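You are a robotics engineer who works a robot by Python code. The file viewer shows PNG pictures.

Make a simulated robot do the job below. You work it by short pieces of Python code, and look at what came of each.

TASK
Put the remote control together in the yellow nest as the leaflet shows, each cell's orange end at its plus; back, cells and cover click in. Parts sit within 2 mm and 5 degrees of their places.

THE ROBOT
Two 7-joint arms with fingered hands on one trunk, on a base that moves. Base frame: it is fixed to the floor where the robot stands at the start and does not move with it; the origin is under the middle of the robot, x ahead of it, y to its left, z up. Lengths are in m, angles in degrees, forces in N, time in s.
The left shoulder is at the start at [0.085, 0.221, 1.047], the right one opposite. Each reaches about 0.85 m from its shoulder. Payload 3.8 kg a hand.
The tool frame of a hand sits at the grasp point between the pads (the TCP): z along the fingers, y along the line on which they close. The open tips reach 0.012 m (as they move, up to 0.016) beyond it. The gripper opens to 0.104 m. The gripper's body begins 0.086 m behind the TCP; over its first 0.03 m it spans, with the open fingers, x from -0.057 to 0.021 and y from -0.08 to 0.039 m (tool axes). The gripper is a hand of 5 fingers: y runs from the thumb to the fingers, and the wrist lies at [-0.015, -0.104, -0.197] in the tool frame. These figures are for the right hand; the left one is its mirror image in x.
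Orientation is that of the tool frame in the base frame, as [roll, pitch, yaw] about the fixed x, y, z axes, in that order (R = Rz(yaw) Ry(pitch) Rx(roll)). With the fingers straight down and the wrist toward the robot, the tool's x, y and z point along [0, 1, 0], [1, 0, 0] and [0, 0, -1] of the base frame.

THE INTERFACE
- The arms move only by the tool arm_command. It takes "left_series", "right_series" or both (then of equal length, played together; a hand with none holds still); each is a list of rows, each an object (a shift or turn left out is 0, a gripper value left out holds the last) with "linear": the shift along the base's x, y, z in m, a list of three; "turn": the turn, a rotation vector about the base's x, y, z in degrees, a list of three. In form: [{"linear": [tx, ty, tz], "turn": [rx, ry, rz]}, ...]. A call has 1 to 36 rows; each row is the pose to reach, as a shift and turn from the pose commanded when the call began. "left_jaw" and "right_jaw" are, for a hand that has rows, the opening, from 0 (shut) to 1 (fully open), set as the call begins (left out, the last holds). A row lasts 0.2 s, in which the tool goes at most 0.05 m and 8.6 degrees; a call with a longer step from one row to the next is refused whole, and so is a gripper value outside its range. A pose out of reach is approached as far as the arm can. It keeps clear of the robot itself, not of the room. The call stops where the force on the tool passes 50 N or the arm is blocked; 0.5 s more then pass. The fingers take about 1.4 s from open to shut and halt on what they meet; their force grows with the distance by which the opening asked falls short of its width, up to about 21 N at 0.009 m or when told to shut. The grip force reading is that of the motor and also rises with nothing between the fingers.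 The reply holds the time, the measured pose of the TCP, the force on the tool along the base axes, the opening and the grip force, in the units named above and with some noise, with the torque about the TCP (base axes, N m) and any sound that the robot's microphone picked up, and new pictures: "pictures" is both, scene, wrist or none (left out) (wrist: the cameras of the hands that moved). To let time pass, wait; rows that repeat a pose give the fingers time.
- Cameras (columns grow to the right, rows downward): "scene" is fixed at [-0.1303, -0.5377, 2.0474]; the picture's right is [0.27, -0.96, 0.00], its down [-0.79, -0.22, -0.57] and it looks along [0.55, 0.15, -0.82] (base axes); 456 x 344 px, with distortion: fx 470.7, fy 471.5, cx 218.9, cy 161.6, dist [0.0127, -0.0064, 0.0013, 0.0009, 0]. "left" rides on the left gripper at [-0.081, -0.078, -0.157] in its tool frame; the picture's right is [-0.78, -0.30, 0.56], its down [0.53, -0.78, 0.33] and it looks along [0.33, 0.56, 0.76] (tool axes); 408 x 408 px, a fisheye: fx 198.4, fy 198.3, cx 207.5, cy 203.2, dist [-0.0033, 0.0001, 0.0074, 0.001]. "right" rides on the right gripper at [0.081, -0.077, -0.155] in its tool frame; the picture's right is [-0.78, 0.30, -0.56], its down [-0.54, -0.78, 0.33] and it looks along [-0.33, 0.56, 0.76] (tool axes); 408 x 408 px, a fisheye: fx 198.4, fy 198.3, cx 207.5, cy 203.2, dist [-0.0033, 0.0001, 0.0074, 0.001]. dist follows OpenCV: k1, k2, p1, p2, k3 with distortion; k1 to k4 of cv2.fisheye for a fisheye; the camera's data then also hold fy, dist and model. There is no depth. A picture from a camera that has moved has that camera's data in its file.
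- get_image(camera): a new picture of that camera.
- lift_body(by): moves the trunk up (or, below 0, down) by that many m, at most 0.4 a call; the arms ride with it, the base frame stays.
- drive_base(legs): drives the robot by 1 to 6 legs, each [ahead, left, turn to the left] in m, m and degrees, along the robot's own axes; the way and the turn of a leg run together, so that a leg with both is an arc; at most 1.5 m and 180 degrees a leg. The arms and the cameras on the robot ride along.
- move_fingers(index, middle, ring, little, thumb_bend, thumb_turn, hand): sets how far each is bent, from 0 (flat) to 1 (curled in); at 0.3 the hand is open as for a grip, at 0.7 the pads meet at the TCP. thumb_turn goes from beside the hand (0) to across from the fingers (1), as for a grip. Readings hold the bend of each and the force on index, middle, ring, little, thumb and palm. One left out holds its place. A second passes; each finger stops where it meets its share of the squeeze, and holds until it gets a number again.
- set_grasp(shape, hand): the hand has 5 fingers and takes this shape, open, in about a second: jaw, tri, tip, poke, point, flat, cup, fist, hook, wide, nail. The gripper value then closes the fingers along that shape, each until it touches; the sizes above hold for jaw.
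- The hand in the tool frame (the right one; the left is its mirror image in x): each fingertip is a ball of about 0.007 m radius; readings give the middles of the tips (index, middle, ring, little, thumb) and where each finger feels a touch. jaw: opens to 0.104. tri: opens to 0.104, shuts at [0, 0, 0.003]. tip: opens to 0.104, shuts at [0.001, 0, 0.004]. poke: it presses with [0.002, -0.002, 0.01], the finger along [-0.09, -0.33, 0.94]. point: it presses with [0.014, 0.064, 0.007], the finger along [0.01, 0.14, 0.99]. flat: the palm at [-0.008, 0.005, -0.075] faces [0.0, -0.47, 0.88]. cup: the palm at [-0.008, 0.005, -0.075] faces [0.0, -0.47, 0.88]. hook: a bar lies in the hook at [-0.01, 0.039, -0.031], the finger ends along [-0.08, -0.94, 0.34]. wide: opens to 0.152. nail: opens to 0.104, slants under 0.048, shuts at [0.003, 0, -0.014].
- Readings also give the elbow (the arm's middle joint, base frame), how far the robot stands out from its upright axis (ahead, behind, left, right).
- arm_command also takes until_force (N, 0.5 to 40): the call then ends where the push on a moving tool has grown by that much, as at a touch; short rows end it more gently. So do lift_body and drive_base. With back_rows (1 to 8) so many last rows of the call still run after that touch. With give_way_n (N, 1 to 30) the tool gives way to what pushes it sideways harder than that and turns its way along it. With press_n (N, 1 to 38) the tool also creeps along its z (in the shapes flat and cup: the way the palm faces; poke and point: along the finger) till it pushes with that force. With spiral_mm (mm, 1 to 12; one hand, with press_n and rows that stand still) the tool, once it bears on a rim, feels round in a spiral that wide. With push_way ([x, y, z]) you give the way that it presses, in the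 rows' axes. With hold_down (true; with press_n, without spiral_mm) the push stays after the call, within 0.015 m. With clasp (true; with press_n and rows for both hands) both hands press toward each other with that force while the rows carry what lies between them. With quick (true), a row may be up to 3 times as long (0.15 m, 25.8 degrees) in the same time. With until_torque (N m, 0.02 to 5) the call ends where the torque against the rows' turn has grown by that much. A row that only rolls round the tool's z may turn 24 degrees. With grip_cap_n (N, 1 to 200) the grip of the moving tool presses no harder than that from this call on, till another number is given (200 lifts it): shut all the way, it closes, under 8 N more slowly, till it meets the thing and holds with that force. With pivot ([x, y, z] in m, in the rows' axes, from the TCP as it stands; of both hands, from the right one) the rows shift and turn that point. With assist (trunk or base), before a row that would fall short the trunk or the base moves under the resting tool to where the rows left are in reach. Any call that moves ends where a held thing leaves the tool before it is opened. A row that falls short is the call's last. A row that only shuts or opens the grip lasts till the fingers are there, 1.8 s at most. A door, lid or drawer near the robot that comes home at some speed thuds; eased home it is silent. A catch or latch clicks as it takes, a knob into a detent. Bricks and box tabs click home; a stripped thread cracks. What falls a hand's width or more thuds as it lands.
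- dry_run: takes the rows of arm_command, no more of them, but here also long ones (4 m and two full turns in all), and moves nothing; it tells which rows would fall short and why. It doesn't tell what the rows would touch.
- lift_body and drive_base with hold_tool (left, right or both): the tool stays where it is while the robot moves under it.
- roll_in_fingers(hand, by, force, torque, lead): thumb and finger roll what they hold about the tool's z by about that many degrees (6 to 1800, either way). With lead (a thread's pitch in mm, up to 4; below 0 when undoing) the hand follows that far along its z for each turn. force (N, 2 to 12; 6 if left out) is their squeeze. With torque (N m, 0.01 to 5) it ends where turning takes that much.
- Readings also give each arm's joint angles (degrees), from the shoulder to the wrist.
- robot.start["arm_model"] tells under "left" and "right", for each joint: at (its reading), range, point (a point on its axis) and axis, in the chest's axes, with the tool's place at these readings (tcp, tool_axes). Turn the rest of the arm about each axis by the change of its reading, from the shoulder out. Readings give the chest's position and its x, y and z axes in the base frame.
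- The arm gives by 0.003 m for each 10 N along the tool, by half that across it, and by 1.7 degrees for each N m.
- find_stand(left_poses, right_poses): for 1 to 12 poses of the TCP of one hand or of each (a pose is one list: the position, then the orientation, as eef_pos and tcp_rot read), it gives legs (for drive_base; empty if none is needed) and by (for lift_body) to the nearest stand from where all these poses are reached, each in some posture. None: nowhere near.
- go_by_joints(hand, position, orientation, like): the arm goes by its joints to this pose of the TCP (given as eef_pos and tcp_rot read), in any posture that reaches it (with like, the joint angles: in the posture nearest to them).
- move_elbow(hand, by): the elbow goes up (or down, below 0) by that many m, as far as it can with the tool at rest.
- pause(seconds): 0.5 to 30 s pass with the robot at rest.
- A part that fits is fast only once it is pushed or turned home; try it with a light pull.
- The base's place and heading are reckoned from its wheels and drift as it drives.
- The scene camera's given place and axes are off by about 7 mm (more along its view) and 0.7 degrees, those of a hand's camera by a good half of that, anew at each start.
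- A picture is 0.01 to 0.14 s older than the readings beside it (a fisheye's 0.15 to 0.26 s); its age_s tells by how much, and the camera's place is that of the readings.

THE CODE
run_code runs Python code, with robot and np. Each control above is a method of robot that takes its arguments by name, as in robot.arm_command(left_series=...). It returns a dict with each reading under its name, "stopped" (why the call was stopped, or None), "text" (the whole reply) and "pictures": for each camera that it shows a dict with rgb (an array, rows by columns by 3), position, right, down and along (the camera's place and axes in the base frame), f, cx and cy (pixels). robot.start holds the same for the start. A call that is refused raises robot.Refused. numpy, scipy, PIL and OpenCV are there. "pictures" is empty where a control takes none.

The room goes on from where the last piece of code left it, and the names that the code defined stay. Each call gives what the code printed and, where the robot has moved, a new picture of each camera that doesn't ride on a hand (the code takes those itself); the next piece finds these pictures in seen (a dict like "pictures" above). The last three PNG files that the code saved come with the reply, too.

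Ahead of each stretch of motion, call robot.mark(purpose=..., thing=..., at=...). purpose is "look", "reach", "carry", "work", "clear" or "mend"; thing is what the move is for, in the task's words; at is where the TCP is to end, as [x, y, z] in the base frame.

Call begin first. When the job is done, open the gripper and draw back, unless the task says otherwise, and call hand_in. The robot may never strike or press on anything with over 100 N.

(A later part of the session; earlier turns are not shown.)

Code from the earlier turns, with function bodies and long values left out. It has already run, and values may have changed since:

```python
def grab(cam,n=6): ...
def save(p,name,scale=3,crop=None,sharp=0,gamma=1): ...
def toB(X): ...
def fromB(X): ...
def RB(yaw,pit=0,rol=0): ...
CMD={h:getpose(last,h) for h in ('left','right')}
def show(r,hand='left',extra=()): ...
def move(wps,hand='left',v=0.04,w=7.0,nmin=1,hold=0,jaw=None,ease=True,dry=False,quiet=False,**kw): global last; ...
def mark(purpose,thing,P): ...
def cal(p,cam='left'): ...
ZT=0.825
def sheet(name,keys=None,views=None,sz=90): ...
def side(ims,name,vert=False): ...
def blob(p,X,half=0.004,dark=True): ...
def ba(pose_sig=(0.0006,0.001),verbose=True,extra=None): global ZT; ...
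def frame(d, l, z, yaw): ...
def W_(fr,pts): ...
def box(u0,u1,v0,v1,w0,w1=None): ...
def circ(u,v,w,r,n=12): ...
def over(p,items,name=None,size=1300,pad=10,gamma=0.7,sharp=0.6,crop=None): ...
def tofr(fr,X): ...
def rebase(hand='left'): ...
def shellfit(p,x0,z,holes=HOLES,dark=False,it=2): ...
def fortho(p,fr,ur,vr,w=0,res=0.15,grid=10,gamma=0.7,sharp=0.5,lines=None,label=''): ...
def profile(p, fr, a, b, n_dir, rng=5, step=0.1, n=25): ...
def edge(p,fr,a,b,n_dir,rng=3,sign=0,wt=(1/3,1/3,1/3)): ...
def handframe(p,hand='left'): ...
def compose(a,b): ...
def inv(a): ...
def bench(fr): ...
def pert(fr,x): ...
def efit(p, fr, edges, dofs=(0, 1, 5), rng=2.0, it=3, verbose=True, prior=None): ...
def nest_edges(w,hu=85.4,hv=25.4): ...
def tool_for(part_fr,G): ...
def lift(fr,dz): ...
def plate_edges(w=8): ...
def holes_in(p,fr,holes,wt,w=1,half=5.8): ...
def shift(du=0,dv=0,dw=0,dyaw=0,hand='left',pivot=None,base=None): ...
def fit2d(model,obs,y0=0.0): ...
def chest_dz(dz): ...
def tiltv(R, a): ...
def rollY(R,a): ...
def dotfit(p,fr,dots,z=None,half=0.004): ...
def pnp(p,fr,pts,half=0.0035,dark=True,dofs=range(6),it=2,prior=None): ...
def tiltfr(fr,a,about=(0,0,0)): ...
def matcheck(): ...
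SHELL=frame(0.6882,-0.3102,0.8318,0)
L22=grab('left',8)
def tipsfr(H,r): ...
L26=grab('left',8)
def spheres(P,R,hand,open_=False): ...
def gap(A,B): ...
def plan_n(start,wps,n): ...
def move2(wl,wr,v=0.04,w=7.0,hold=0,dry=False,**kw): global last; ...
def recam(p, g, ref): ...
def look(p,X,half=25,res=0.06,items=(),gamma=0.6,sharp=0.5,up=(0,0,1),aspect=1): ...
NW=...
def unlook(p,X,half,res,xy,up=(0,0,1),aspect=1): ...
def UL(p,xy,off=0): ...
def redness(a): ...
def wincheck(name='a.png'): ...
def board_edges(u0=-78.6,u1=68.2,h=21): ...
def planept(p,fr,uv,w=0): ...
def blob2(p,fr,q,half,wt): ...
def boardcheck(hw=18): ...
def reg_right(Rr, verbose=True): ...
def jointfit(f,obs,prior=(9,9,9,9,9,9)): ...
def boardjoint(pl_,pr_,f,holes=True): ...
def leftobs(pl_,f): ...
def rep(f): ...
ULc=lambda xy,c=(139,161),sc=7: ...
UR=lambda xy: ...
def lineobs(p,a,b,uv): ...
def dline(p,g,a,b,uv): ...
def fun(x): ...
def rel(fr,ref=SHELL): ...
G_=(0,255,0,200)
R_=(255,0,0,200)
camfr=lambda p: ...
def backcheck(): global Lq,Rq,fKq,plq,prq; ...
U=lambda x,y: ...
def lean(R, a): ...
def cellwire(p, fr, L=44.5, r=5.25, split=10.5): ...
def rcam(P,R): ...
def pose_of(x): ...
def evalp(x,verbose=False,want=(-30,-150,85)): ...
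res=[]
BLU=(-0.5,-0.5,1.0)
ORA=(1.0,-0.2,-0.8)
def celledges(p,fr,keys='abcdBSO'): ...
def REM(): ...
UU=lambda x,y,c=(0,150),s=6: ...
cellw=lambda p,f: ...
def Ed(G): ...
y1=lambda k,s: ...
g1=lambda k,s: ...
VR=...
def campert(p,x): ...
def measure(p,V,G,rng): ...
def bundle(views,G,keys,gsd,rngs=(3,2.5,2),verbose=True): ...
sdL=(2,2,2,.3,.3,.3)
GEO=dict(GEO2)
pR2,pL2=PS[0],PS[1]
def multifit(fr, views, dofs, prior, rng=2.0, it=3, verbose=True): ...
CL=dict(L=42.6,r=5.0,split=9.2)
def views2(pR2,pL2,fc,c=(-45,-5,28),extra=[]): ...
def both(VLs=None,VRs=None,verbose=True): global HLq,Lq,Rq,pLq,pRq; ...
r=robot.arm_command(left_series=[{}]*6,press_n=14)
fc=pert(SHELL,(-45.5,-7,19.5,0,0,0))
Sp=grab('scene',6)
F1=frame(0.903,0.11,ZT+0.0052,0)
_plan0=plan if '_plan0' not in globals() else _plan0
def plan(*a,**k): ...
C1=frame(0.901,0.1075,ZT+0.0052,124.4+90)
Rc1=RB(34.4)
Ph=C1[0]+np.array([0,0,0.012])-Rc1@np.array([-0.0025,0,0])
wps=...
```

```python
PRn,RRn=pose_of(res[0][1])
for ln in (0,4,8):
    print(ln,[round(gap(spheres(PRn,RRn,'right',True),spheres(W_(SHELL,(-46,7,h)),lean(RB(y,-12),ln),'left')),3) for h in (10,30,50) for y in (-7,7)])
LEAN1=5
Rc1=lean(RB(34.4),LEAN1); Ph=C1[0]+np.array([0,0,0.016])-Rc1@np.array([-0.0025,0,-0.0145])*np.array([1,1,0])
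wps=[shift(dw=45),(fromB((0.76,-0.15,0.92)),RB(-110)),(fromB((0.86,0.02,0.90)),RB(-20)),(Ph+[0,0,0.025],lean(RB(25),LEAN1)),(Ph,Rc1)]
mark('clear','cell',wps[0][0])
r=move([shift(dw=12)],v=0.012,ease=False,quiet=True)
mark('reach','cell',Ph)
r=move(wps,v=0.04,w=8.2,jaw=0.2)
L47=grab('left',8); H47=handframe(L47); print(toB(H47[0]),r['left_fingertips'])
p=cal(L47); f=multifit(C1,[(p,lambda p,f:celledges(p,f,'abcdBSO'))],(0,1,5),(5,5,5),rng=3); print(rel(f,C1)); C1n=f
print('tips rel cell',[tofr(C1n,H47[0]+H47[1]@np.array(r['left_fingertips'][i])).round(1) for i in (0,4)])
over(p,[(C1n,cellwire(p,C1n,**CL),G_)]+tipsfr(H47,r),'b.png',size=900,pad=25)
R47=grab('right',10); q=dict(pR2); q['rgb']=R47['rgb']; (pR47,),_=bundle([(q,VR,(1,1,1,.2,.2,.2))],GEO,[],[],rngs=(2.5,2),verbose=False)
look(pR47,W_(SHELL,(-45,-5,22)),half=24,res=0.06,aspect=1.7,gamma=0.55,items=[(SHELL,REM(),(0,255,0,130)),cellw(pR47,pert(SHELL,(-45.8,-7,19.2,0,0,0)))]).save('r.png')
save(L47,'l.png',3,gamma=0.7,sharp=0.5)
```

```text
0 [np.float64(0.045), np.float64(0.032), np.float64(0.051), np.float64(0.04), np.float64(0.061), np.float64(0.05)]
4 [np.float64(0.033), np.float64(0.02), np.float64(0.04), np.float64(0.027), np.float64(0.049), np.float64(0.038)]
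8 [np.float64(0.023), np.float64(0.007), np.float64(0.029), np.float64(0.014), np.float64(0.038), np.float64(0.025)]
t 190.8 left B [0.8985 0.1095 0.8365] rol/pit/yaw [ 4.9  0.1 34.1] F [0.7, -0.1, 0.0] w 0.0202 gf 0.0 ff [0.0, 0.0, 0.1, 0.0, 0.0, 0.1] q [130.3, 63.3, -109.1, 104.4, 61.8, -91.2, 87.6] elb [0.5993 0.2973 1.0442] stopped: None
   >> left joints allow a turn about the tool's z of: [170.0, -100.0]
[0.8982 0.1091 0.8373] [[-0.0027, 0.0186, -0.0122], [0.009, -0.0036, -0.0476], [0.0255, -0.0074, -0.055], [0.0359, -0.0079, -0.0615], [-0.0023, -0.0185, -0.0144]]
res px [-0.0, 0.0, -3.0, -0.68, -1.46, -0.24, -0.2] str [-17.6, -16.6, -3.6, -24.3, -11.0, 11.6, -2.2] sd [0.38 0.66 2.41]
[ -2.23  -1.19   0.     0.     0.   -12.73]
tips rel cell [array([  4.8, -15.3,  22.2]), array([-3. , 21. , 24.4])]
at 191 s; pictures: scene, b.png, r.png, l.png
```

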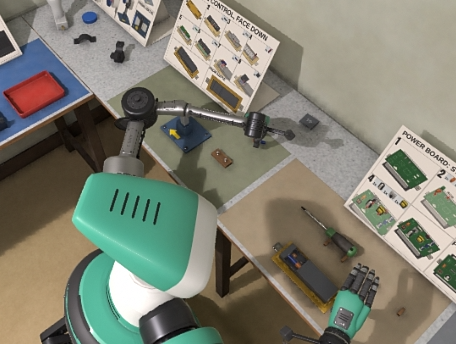

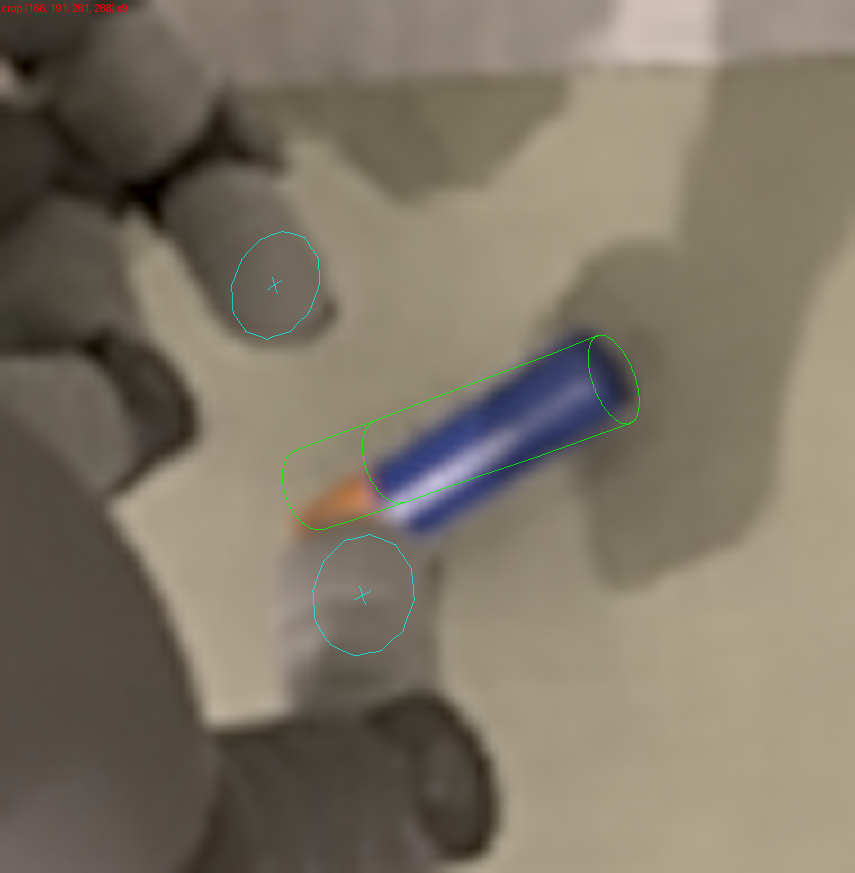

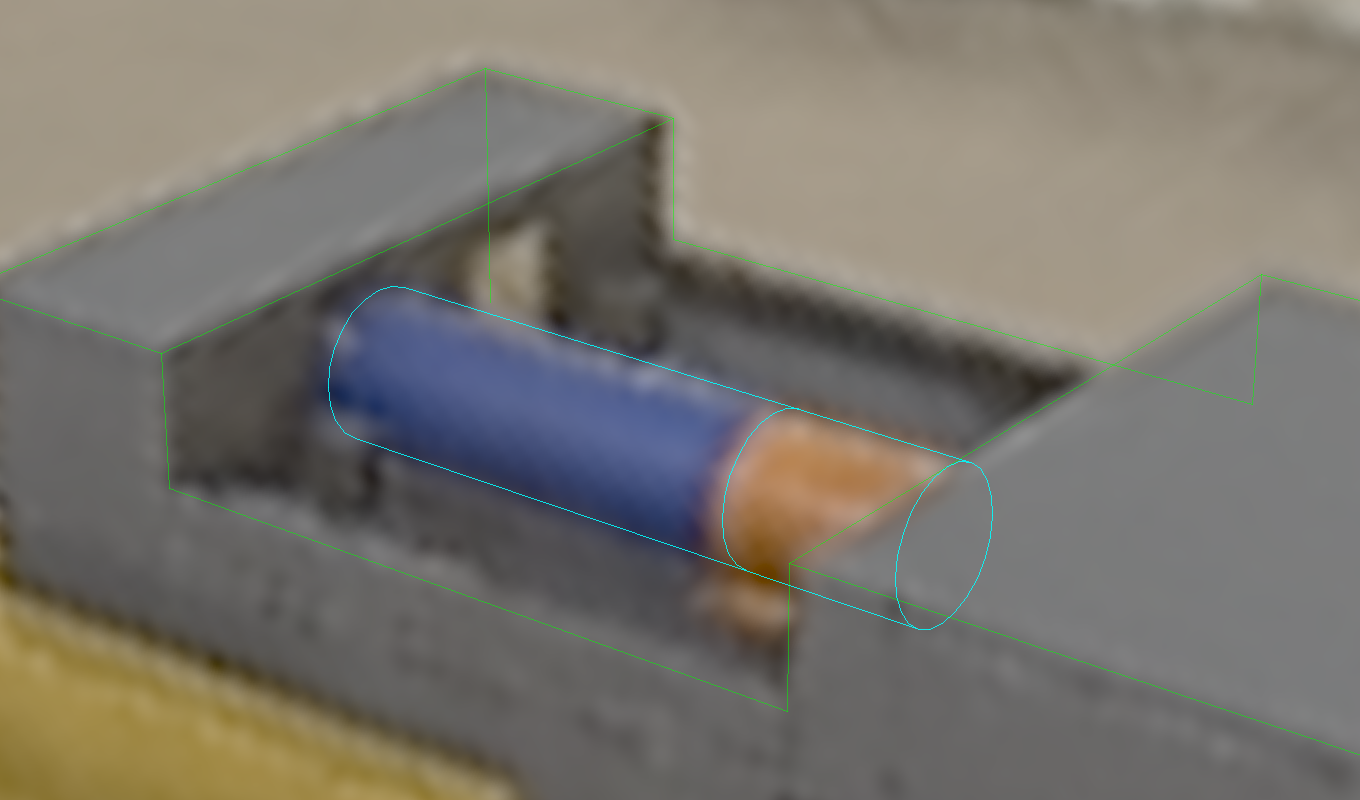

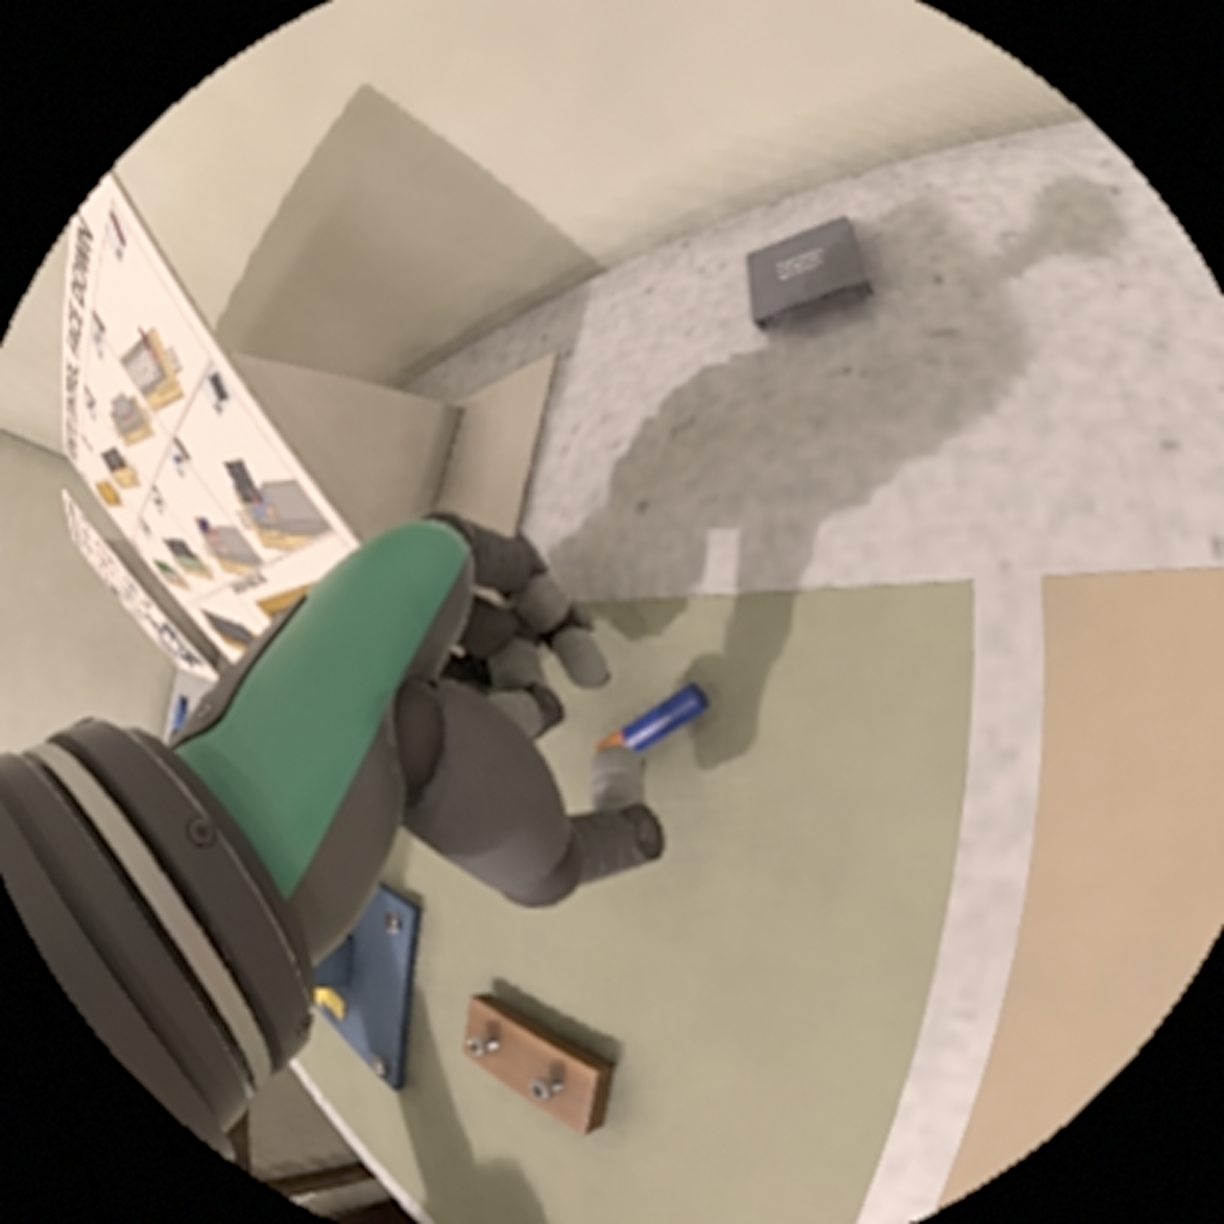

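```python
def celledges(p,fr,keys='abcdBSO'):
    L,r,sp=CL['L'],CL['r'],CL['split']
    c=tofr(fr,np.array(p['position'])); a0=np.arctan2(c[2],c[1]); da=np.arccos(r/np.hypot(c[1],c[2])); E={}
    for k,(a,u0,u1,wt) in dict(a=(a0+da,-18,-11,BLU),b=(a0-da,-18,-11,BLU),c=(a0+da,13,18,ORA),d=(a0-da,13,18,ORA),e=(a0+da,0,6,BLU),f=(a0-da,0,6,BLU)).items():
        n=np.array([0,np.cos(a),np.sin(a)]); E[k]=(n*r+[u0,0,0],n*r+[u1,0,0],n,-1,wt)
    t=np.array([0,-np.sin(a0),np.cos(a0)]); n0=np.array([0,np.cos(a0),np.sin(a0)])
    def arc(u,s): return (np.array([u,0,0])+s*n0*r*0.98-t*1.7,np.array([u,0,0])+s*n0*r*0.98+t*1.7)
    E['B']=(*arc(-L/2,-1 if c[0]<-L/2 else 1),(-1,0,0),-1,BLU)
    E['S']=(*arc(sp,1),(1,0,0),1,(0.5,0,-0.5))
    E['O']=(*arc(L/2,-1 if c[0]>L/2 else 1),(1,0,0),-1,ORA)
    return [E[k] for k in keys]
C1n=multifit(C1,[(p,lambda p,f:celledges(p,f,'abefB'))],(0,1,5),(5,5,3),rng=2.5); print(rel(C1n,C1))
print('tips rel cell',[tofr(C1n,H47[0]+H47[1]@np.array(r['left_fingertips'][i])).round(1) for i in (0,4)])
over(p,[(C1n,cellwire(p,C1n,**CL),G_)]+tipsfr(H47,r),'b.png',size=900,pad=25)
```

```text
res px [-0.15, -0.16, -0.22, -0.18, 0.0] str [-19.4, -17.4, -24.4, -22.7, -10.8] sd [0.32 0.25 1.24]
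[-0.51  1.85  0.    0.    0.    0.41]
tips rel cell [array([ -0.5, -19. ,  22.2]), array([ 0.1, 18.1, 24.4])]
at 191 s; pictures: b.png
```

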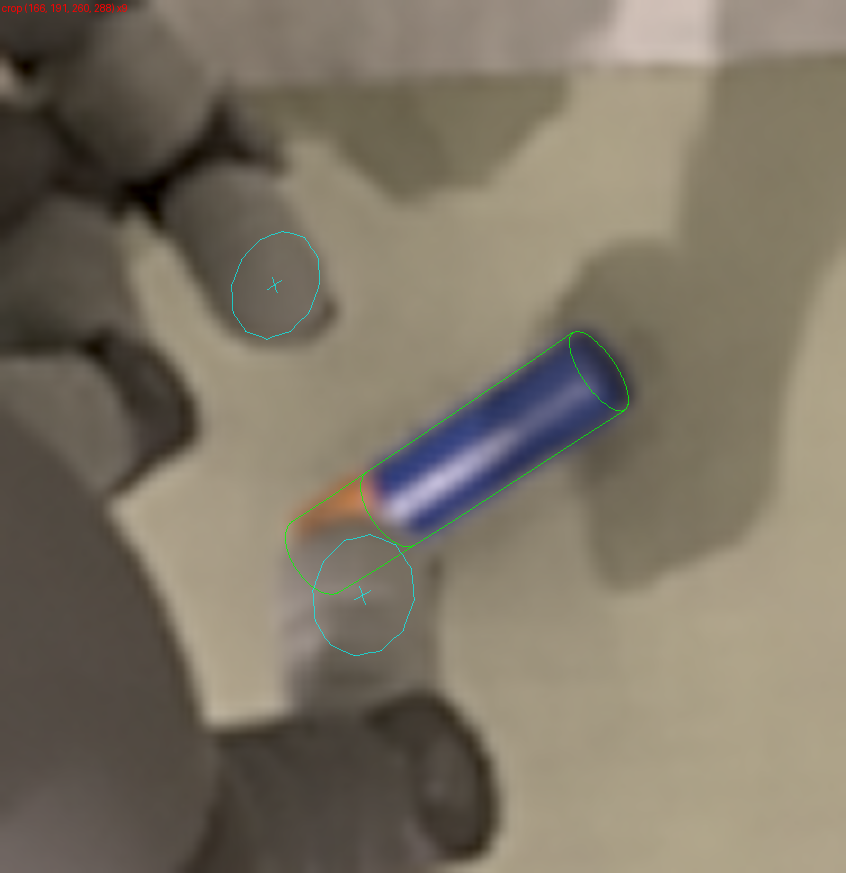

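```python
P_,R__=CMD['left']; dxy=C1n[1]@np.array([0.001,0.0004,0])
mark('reach','cell',P_+dxy+[0,0,-0.02])
r=move([(P_+dxy+[0,0,-0.014],R__),(P_+dxy+[0,0,-0.027],R__)],v=0.005,ease=False,until_force=2.5)
r=robot.arm_command(left_series=[{}]*2,press_n=3); show(r)
r=robot.arm_command(left_series=[{}]*6,left_jaw=0.0,grip_cap_n=5,press_n=3); show(r); rebase()
print(r['left_fingertips'])
L48=grab('left',6); H48=handframe(L48); p=cal(L48)
f48=multifit(pert(C1n,(0,1,0,0,0,3)),[(p,lambda p,f:celledges(p,f,'abcBSO'))],(0,1,5),(5,5,3),rng=2.5); print(rel(f48,C1n),rel(f48,H48))
over(p,[(f48,cellwire(p,f48,**CL),G_)]+tipsfr(H48,r),'a.png',size=900,pad=20)
if r['left_gripper_width']>0.004:
    mark('carry','cell',W_(SHELL,(-46,7,15)))
    r=move([shift(dw=40)],v=0.008,ease=False)
    L49=grab('left',8); H49=handframe(L49); p=cal(L49); print(r['left_fingertips'])
    f49=compose(H49,compose(inv(H48),f48)); f49=multifit(f49,[(p,lambda p,f:celledges(p,f,'abcBSO'))],(0,1,5),(5,5,3),rng=2); print(rel(f49,H49))
    over(p,[(f49,cellwire(p,f49,**CL),G_)]+tipsfr(H49,r),'b.png',size=900,pad=20)
```

```text
t 192.6 left B [0.8986 0.1082 0.8143] rol/pit/yaw [ 4.9  0.2 33.8] F [-1.2, 0.1, 0.7] w 0.0202 gf 0.1 ff [0.6, 0.0, 0.0, 0.0, 0.0, 0.1] q [127.6, 63.6, -109.4, 104.7, 59.9, -89.4, 89.0] elb [0.5976 0.3004 1.0371] stopped: stopped in row 6 (left hand): the force on the tool changed by as much as was asked; the commanded pose now lies on the row's line, as far along as the tool got
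   >> left_touch: [[-0.0058, 0.0129, -0.0054], -, -, -, -]
   >> left joints allow a turn about the tool's z of: [180.0, -110.0]
   >> stopped in row 6 (left hand): the force on the tool changed by as much as was asked; the commanded pose now lies on the row's line, as far along as the tool got
t 193.2 left B [0.8991 0.1098 0.8143] rol/pit/yaw [ 4.9  0.2 33.8] F [1.2, -0.3, 2.7] w 0.0203 gf 0.0 ff [2.3, 0.0, 0.0, 0.0, 0.0, 0.1] q [127.5, 63.7, -109.4, 104.8, 59.8, -89.3, 89.0] elb [0.5976 0.3004 1.0371] stopped: None
   >> left_touch: [[-0.0057, 0.0135, -0.007], -, -, -, -]
   >> left joints allow a turn about the tool's z of: [180.0, -110.0]
t 195.3 left B [0.8979 0.1098 0.8134] rol/pit/yaw [ 4.9 -0.  34. ] F [-0.3, 0.8, 2.9] w 0.007 gf 5.0 ff [5.9, 0.0, 0.1, 0.0, 3.5, 0.0] q [127.4, 63.7, -109.4, 104.8, 59.7, -89.3, 89.1] elb [0.5976 0.3004 1.0371] stopped: None
   >> left_touch: [[-0.005, 0.0077, -0.0104], -, -, -, [-0.0028, -0.0069, -0.0139]]
   >> left joints allow a turn about the tool's z of: [180.0, -110.0]
[[-0.0041, 0.0083, -0.0135], [0.0072, -0.0025, -0.0558], [0.0252, -0.0068, -0.0633], [0.0365, -0.0068, -0.0674], [-0.0035, -0.0115, -0.0168]]
res px [-0.08, -0.04, 0.01, -0.31, -0.46, 0.0] str [-24.7, -19.5, -25.7, -9.3, 13.1, -21.1] sd [0.28 0.2  0.74]
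[-0.68  1.66  0.    0.    0.   -1.1 ] [  -4.38   -1.72  -12.91 -179.71   -0.37   -7.81]
t 196.9 left B [0.8976 0.1108 0.8517] rol/pit/yaw [ 4.9 -0.  33.9] F [0.3, 0.3, 0.3] w 0.0067 gf 4.8 ff [3.0, 0.1, 0.0, 0.0, 2.9, 0.0] q [130.0, 63.6, -106.1, 104.1, 62.2, -93.3, 85.7] elb [0.6021 0.2997 1.0429] stopped: None
   >> left_touch: [[-0.0027, 0.0038, -0.0132], -, -, -, [-0.0034, -0.0065, -0.0142]]
   >> left joints allow a turn about the tool's z of: [170.0, -100.0]
[[-0.0041, 0.0083, -0.0135], [0.0085, -0.002, -0.0578], [0.0256, -0.006, -0.0644], [0.037, -0.0059, -0.0689], [-0.0034, -0.012, -0.0152]]
res px [-0.28, -0.3, -0.05, -0.4, -0.28, -0.08] str [-29.6, -24.8, -21.5, -18.9, 12.9, -19.0] sd [0.28 0.24 0.87]
[  -4.69   -2.02  -12.94 -179.71   -0.49   -7.81]
at 197 s; pictures: scene, a.png, b.png
```

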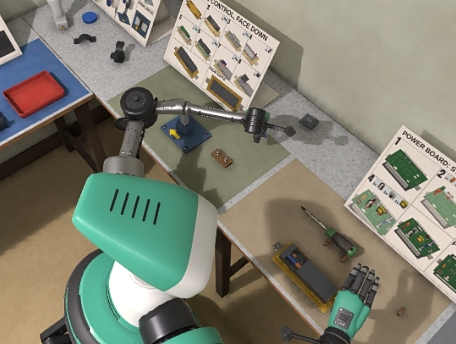

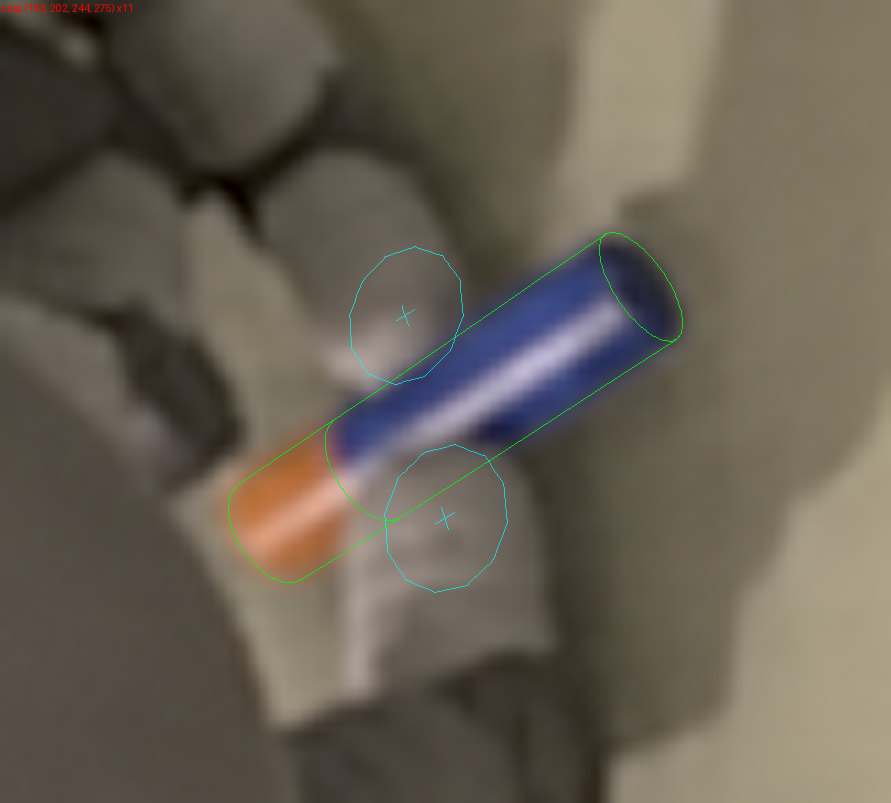

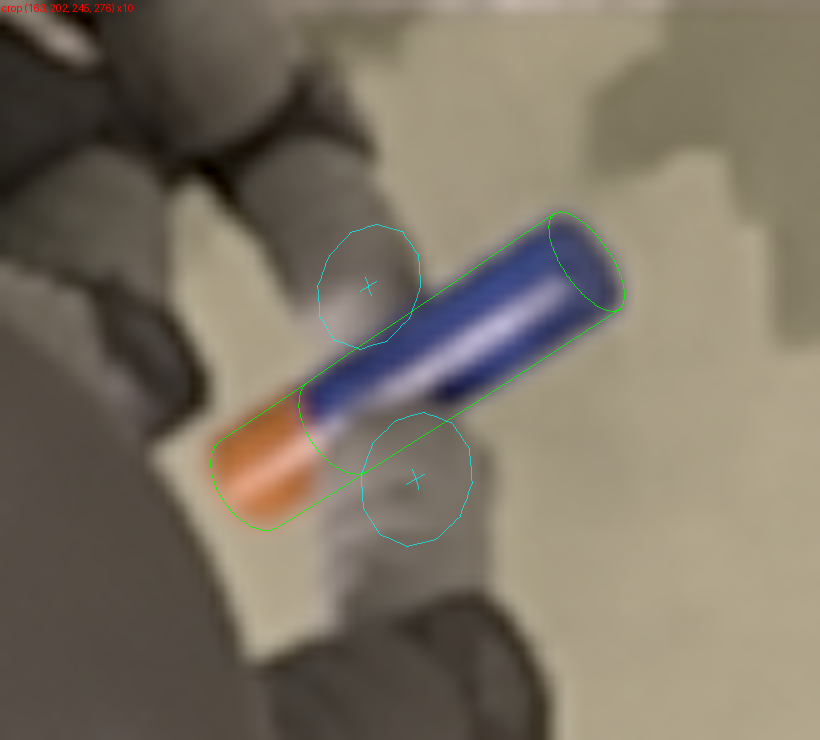

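```python
GC=compose(inv(H49),f49)
def celltgt(u,v,w,roll=12): return pert(pert(SHELL,(u,v,w,0,0,180)),(0,0,0,roll,0,0))
tg=tool_for(celltgt(-44.6,7,39),GC); print(toB(tg[0]), toB(tg[1][:,1]))
rebase()
mid=(fromB((0.79,-0.09,0.895)),lean(RB(17,-6),5)); pre=lift(tg,0.02)
print('gap',gap(spheres(PRn,RRn,'right',True),spheres(*tg,'left')))
move([mid,pre,tg],dry=True,v=0.04,w=7)
mark('carry','cell',tg[0])
r=move([mid,pre,tg],v=0.04,w=7,hold=1)
L50=grab('left',8); H50=handframe(L50); R50=grab('right',8)
pL=cal(L50); q=dict(pR2); q['rgb']=R50['rgb']
fc=compose(H50,GC); print(rel(fc))
over(pL,[(SHELL,REM(),G_),(SHELL,NW[5:],R_),cellw(pL,fc)],'l.png',pad=8)
over(q,[(SHELL,REM(),G_),cellw(q,fc)],'r.png',pad=20)
```

```text
[ 0.6946 -0.2598  0.8582] [ 0.9783  0.0053 -0.2055]
gap 0.03138798714415891
14 every row is in reach
left fingertips at the last pose, as now bent (base frame): [[0.427, -0.623, 0.868], [0.43, -0.615, 0.913], [0.437, -0.6, 0.923], [0.445, -0.592, 0.928], [0.41, -0.61, 0.874]]
t 200.2 left B [ 0.6958 -0.2623  0.8581] rol/pit/yaw [  5.2 -12.    0.8] F [-0.1, 0.1, -0.3] w 0.006 gf 5.1 ff [3.7, 0.0, 0.0, 0.0, 3.7, 0.0] q [126.3, 13.1, -94.0, 99.9, 82.7, -96.4, 98.8] elb [0.6666 0.0635 1.0818] stopped: None
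   >> left_touch: [[-0.0034, 0.0032, -0.0128], -, -, -, [-0.0037, -0.0072, -0.0145]]
   >> left joints allow a turn about the tool's z of: [180.0, -80.0]
[ -42.25    5.77   39.17   -0.19  -18.94 -178.63]
at 200 s; pictures: scene, l.png, r.png
```

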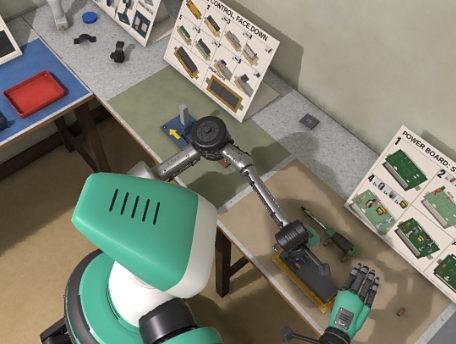

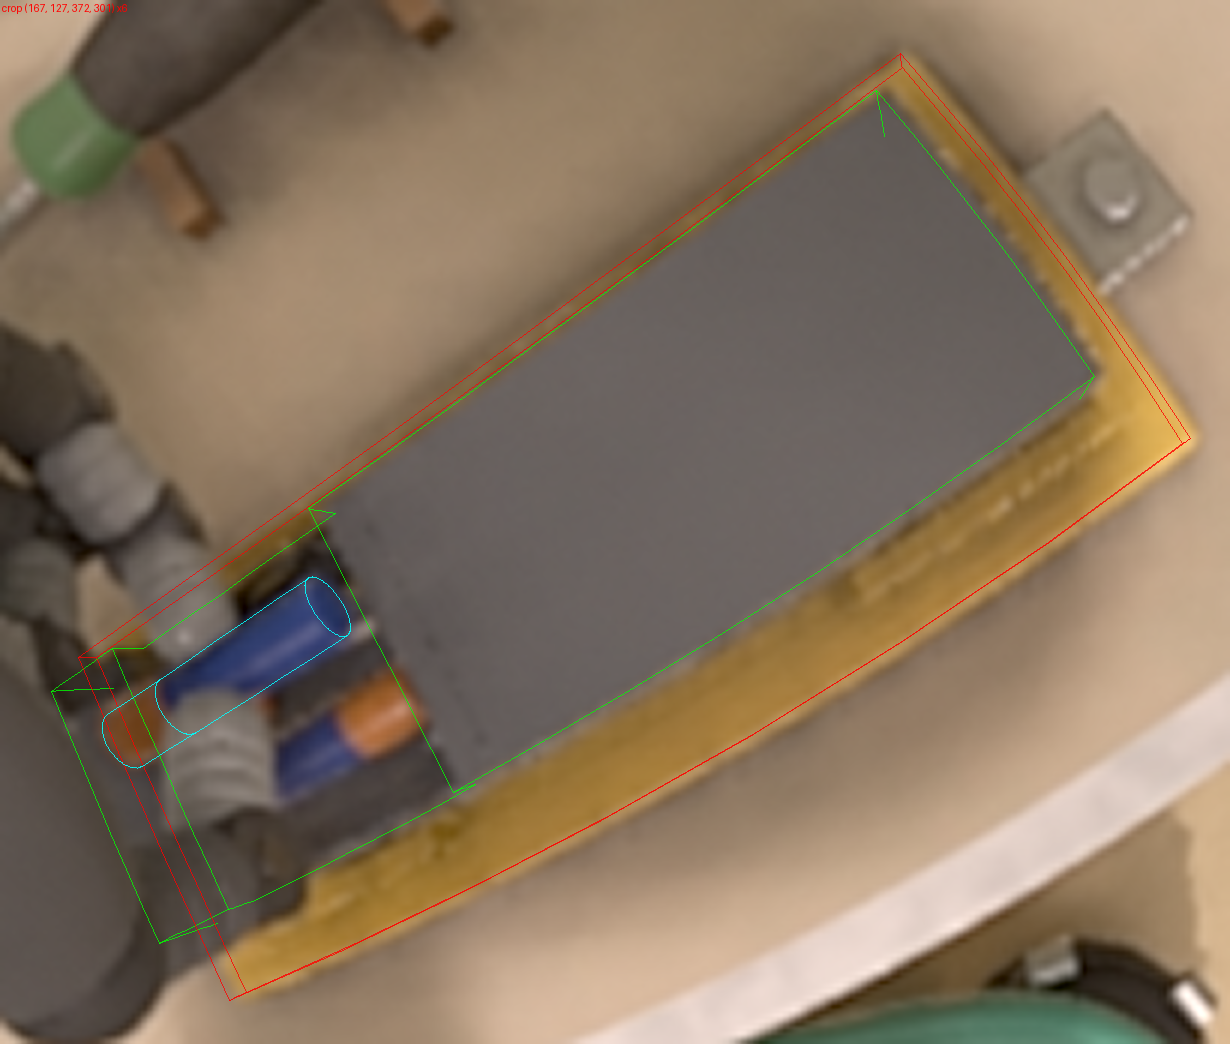

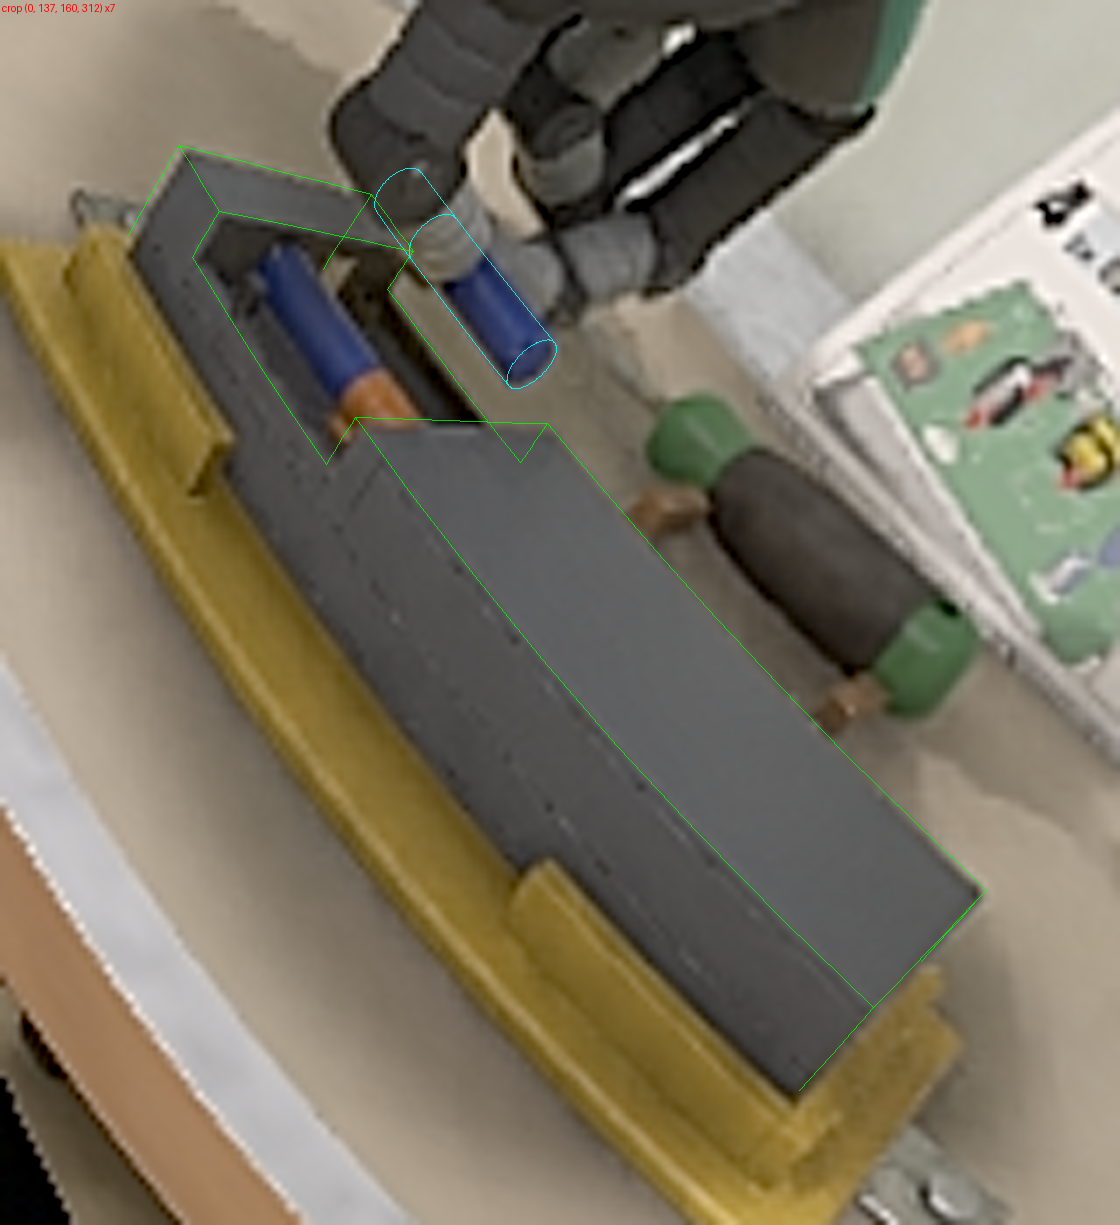

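```python
_Ed0=Ed if '_Ed0' not in globals() else _Ed0
def Ed(G):
    E=_Ed0(G); T,U1,PU,PV,PT,HW=[G[k] for k in ('T','U1','PU','PV','PT','HW')]
    E.update(u1s=((U1,-10,T),(U1,-4,T),(-1,0,0)),u1ff=((U1,17,T),(U1,22,T),(-1,0,0)),pRm=((PU,14,PT),(PU,32,PT),(1,0,0)),botM=((-25,-HW,0),(30,-HW,0),(0,-1,0)),pfTM=((-10,PV,PT),(30,PV,PT),(0,1,0)),pfTR=((55,PV,PT),(90,PV,PT),(0,1,0)))
    return E
VL0=[y1('farR',1),y1('farM',1),y1('rightT',1),y1('pnR',-1),y1('pnM',-1),y1('pnL',-1),y1('pR',-1),y1('pRm',-1),y1('wallnR',1),y1('botM',1),('u1s',1,ORA),g1('u1ff',-1),y1('pfTM',-1),y1('pfTR',-1)]
VR2=[v for v in VR if v[0]!='u1n']
(pRq,pLq),_=bundle([(q,VR2,(1,1,1,.2,.2,.2)),(pL,VL0,sdL)],GEO,[],[],rngs=(2.5,2))
HLq=compose(camfr(pLq),compose(inv(camfr(pL)),H50)); fc=compose(HLq,GC)
def cellrel(f):
    a=tofr(SHELL,W_(f,(21.3,0,0))); b=tofr(SHELL,W_(f,(-21.3,0,0))); return 'orange end %s blue end %s mid %s'%(a.round(1),b.round(1),((a+b)/2).round(1))
print('by hand',cellrel(fc))
fc2=multifit(fc,[(pLq,lambda p,f:celledges(p,f,'abcBSO')),(pRq,lambda p,f:celledges(p,f,'abB'))],(0,1,2,4,5),(2,2,2,1.5,1.5),rng=2.2); print('joint',cellrel(fc2))
views2(pRq,pLq,fc2,c=(-45,5,30))
```

```text
0 [-0.4  0.6  0.3 -0.1 -0.   0.1] {'wallnR': np.float64(-0.5), 'wallnL': np.float64(0.0), 'pnR': np.float64(0.1), 'pnM': np.float64(-0.3), 'pnL': np.float64(-0.0), 'pR': np.float64(-0.0), 'rightT': np.float64(0.0), 'farR': np.float64(-0.1), 'farM': np.float64(-0.1), 'leftTn': np.float64(0.2), 'leftVn': np.float64(-0.1), 'u1f': np.float64(-0.3), 'u0V': np.float64(-0.1), 'nearR': np.float64(0.2)}
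1 [ 1.4  1.  -0.9 -0.1  0.  -0.1] {'farR': np.float64(-0.0), 'farM': np.float64(0.0), 'rightT': np.float64(0.0), 'pnR': np.float64(0.9), 'pnM': np.float64(0.6), 'pnL': np.float64(0.6), 'pR': np.float64(-0.2), 'pRm': np.float64(-0.2), 'wallnR': np.float64(-0.1), 'botM': np.float64(-0.6), 'u1s': np.float64(-0.1), 'u1ff': np.float64(-0.3), 'pfTM': np.float64(0.6), 'pfTR': np.float64(0.4)}
by hand orange end [-64.9   6.5  38.2] blue end [-22.3   6.7  38.1] mid [-43.6   6.6  38.2]
res px [0.27, 0.42, 0.08, 0.07, -0.33, 0.04, -0.14, -0.39, -1.01] str [-15.1, -17.6, -11.8, -14.5, 9.2, -13.0, -18.7, -15.1, -13.6] sd [0.36 0.36 0.4  0.93 0.98]
joint orange end [-64.    7.2  39.1] blue end [-21.4   5.9  39.6] mid [-42.7   6.5  39.4]
at 200 s; pictures: r.png, l.png
```

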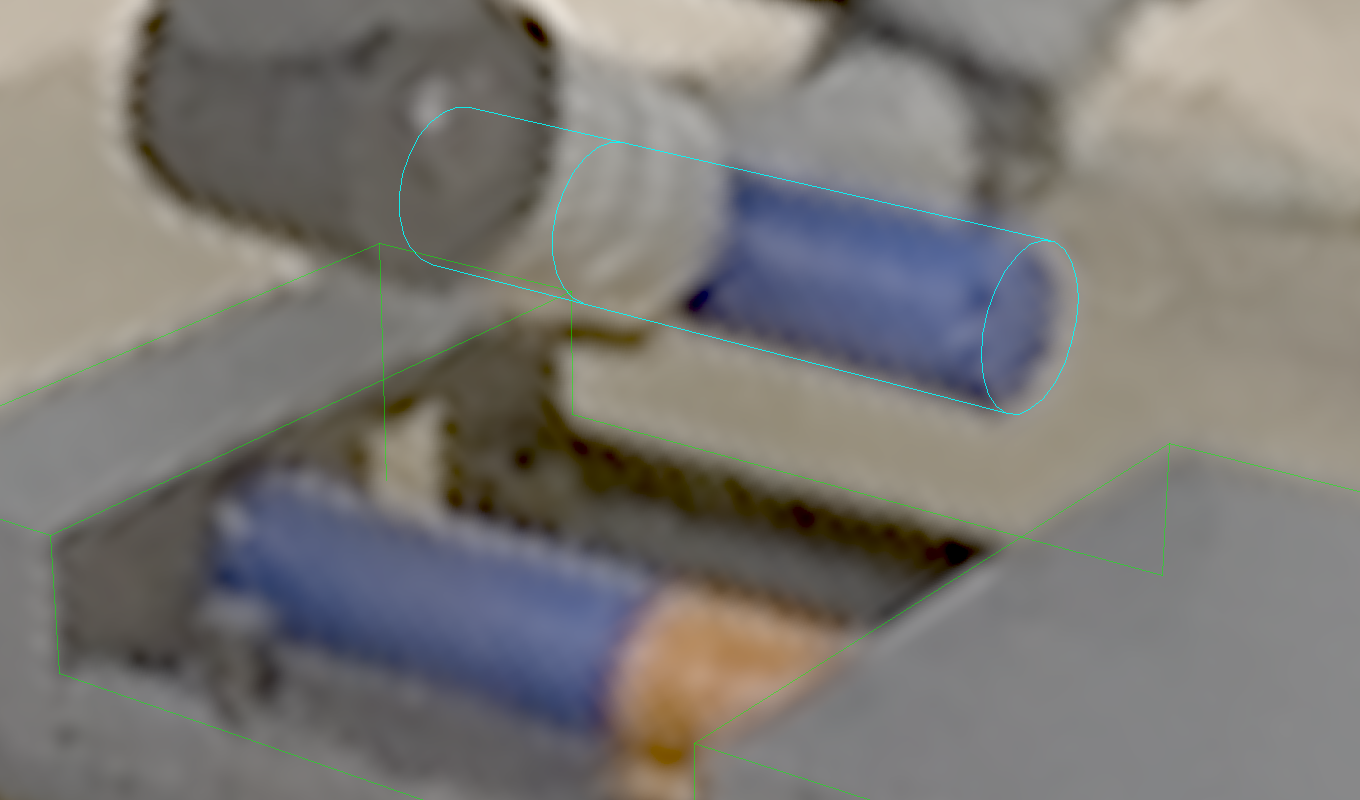

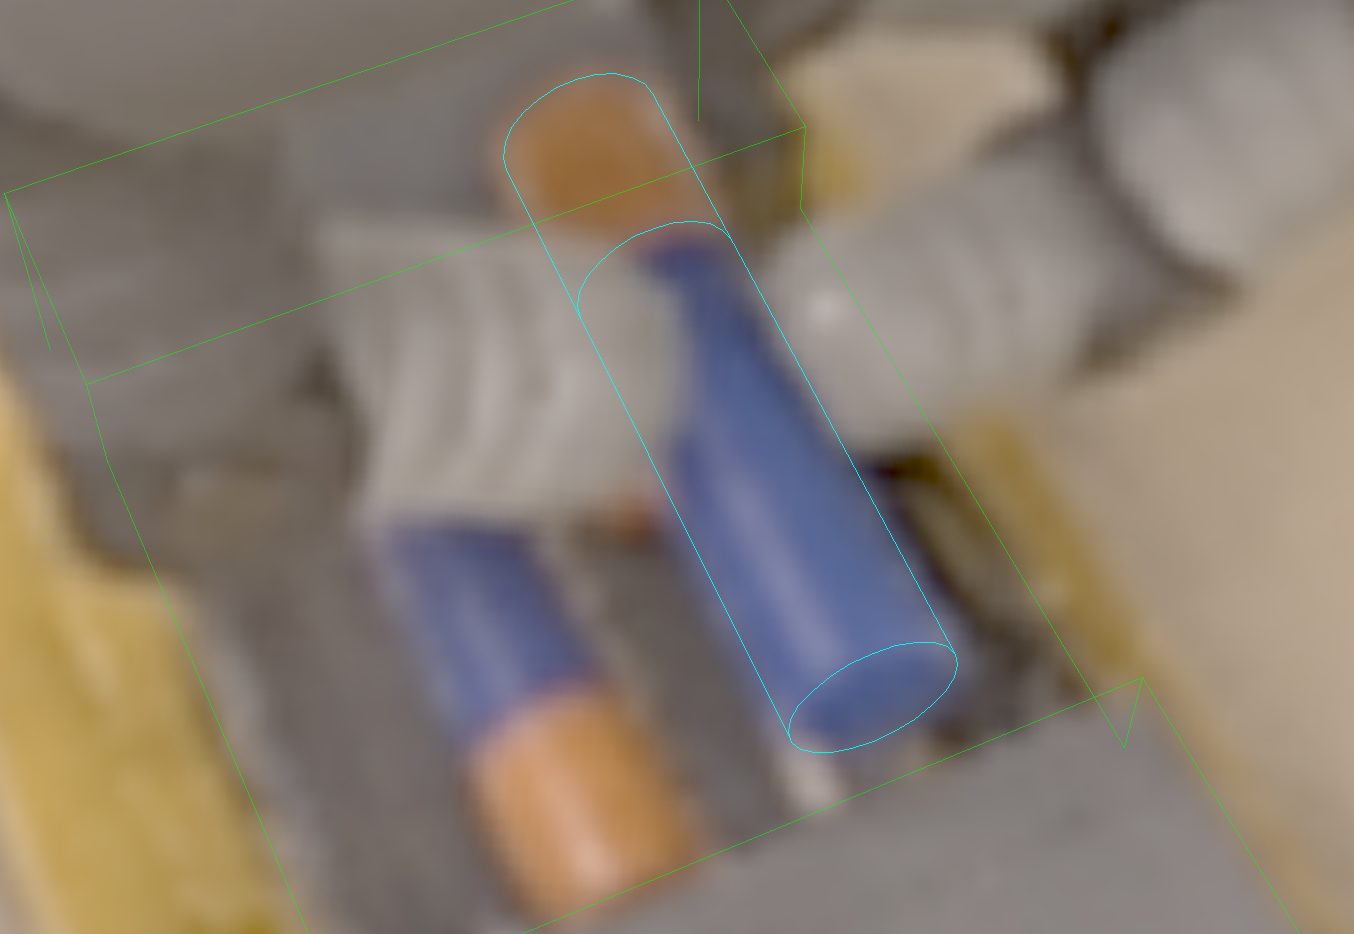

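```python
piv=fc2[0]; GC2=compose(inv(HLq),pert(fc2,(0.7,0,-0.5,0,0,0)))
a_=shift(du=-1.6,dv=0.5,dw=-3,dyaw=0.9,pivot=piv); b_=shift(du=-1.6,dv=0.5,dw=-7.5,dyaw=0.9,pivot=piv)
mark('carry','cell',shift(du=-1.6,dv=0.5,dw=-13)[0])
r=move([a_,b_],v=0.002,nmin=3,ease=False,until_force=2.0)
both(VL0,VR2); fc=compose(HLq,GC2); print('cell',cellrel(fc))
views2(pRq,pLq,fc,c=(-45,5,26))
```

```text
t 201.3 left B [ 0.6958 -0.2587  0.8496] rol/pit/yaw [  5.2 -12.2   1.4] F [-0.1, -0.1, 1.0] w 0.006 gf 4.7 ff [3.7, 0.1, 0.0, 0.0, 3.8, 0.0] q [125.6, 13.6, -94.6, 100.4, 82.0, -96.1, 99.7] elb [0.6707 0.0659 1.0778] stopped: None
   >> left_touch: [[-0.003, 0.0025, -0.012], -, -, -, [-0.0025, -0.0069, -0.0142]]
   >> left joints allow a turn about the tool's z of: [180.0, -90.0]
cams moved [-0.5  0.5  0.5] [0.2 0.8 0.3]
cell orange end [-66.6   8.4  32. ] blue end [-24.    7.6  32.6] mid [-45.3   8.   32.3]
at 201 s; pictures: scene, r.png, l.png
```

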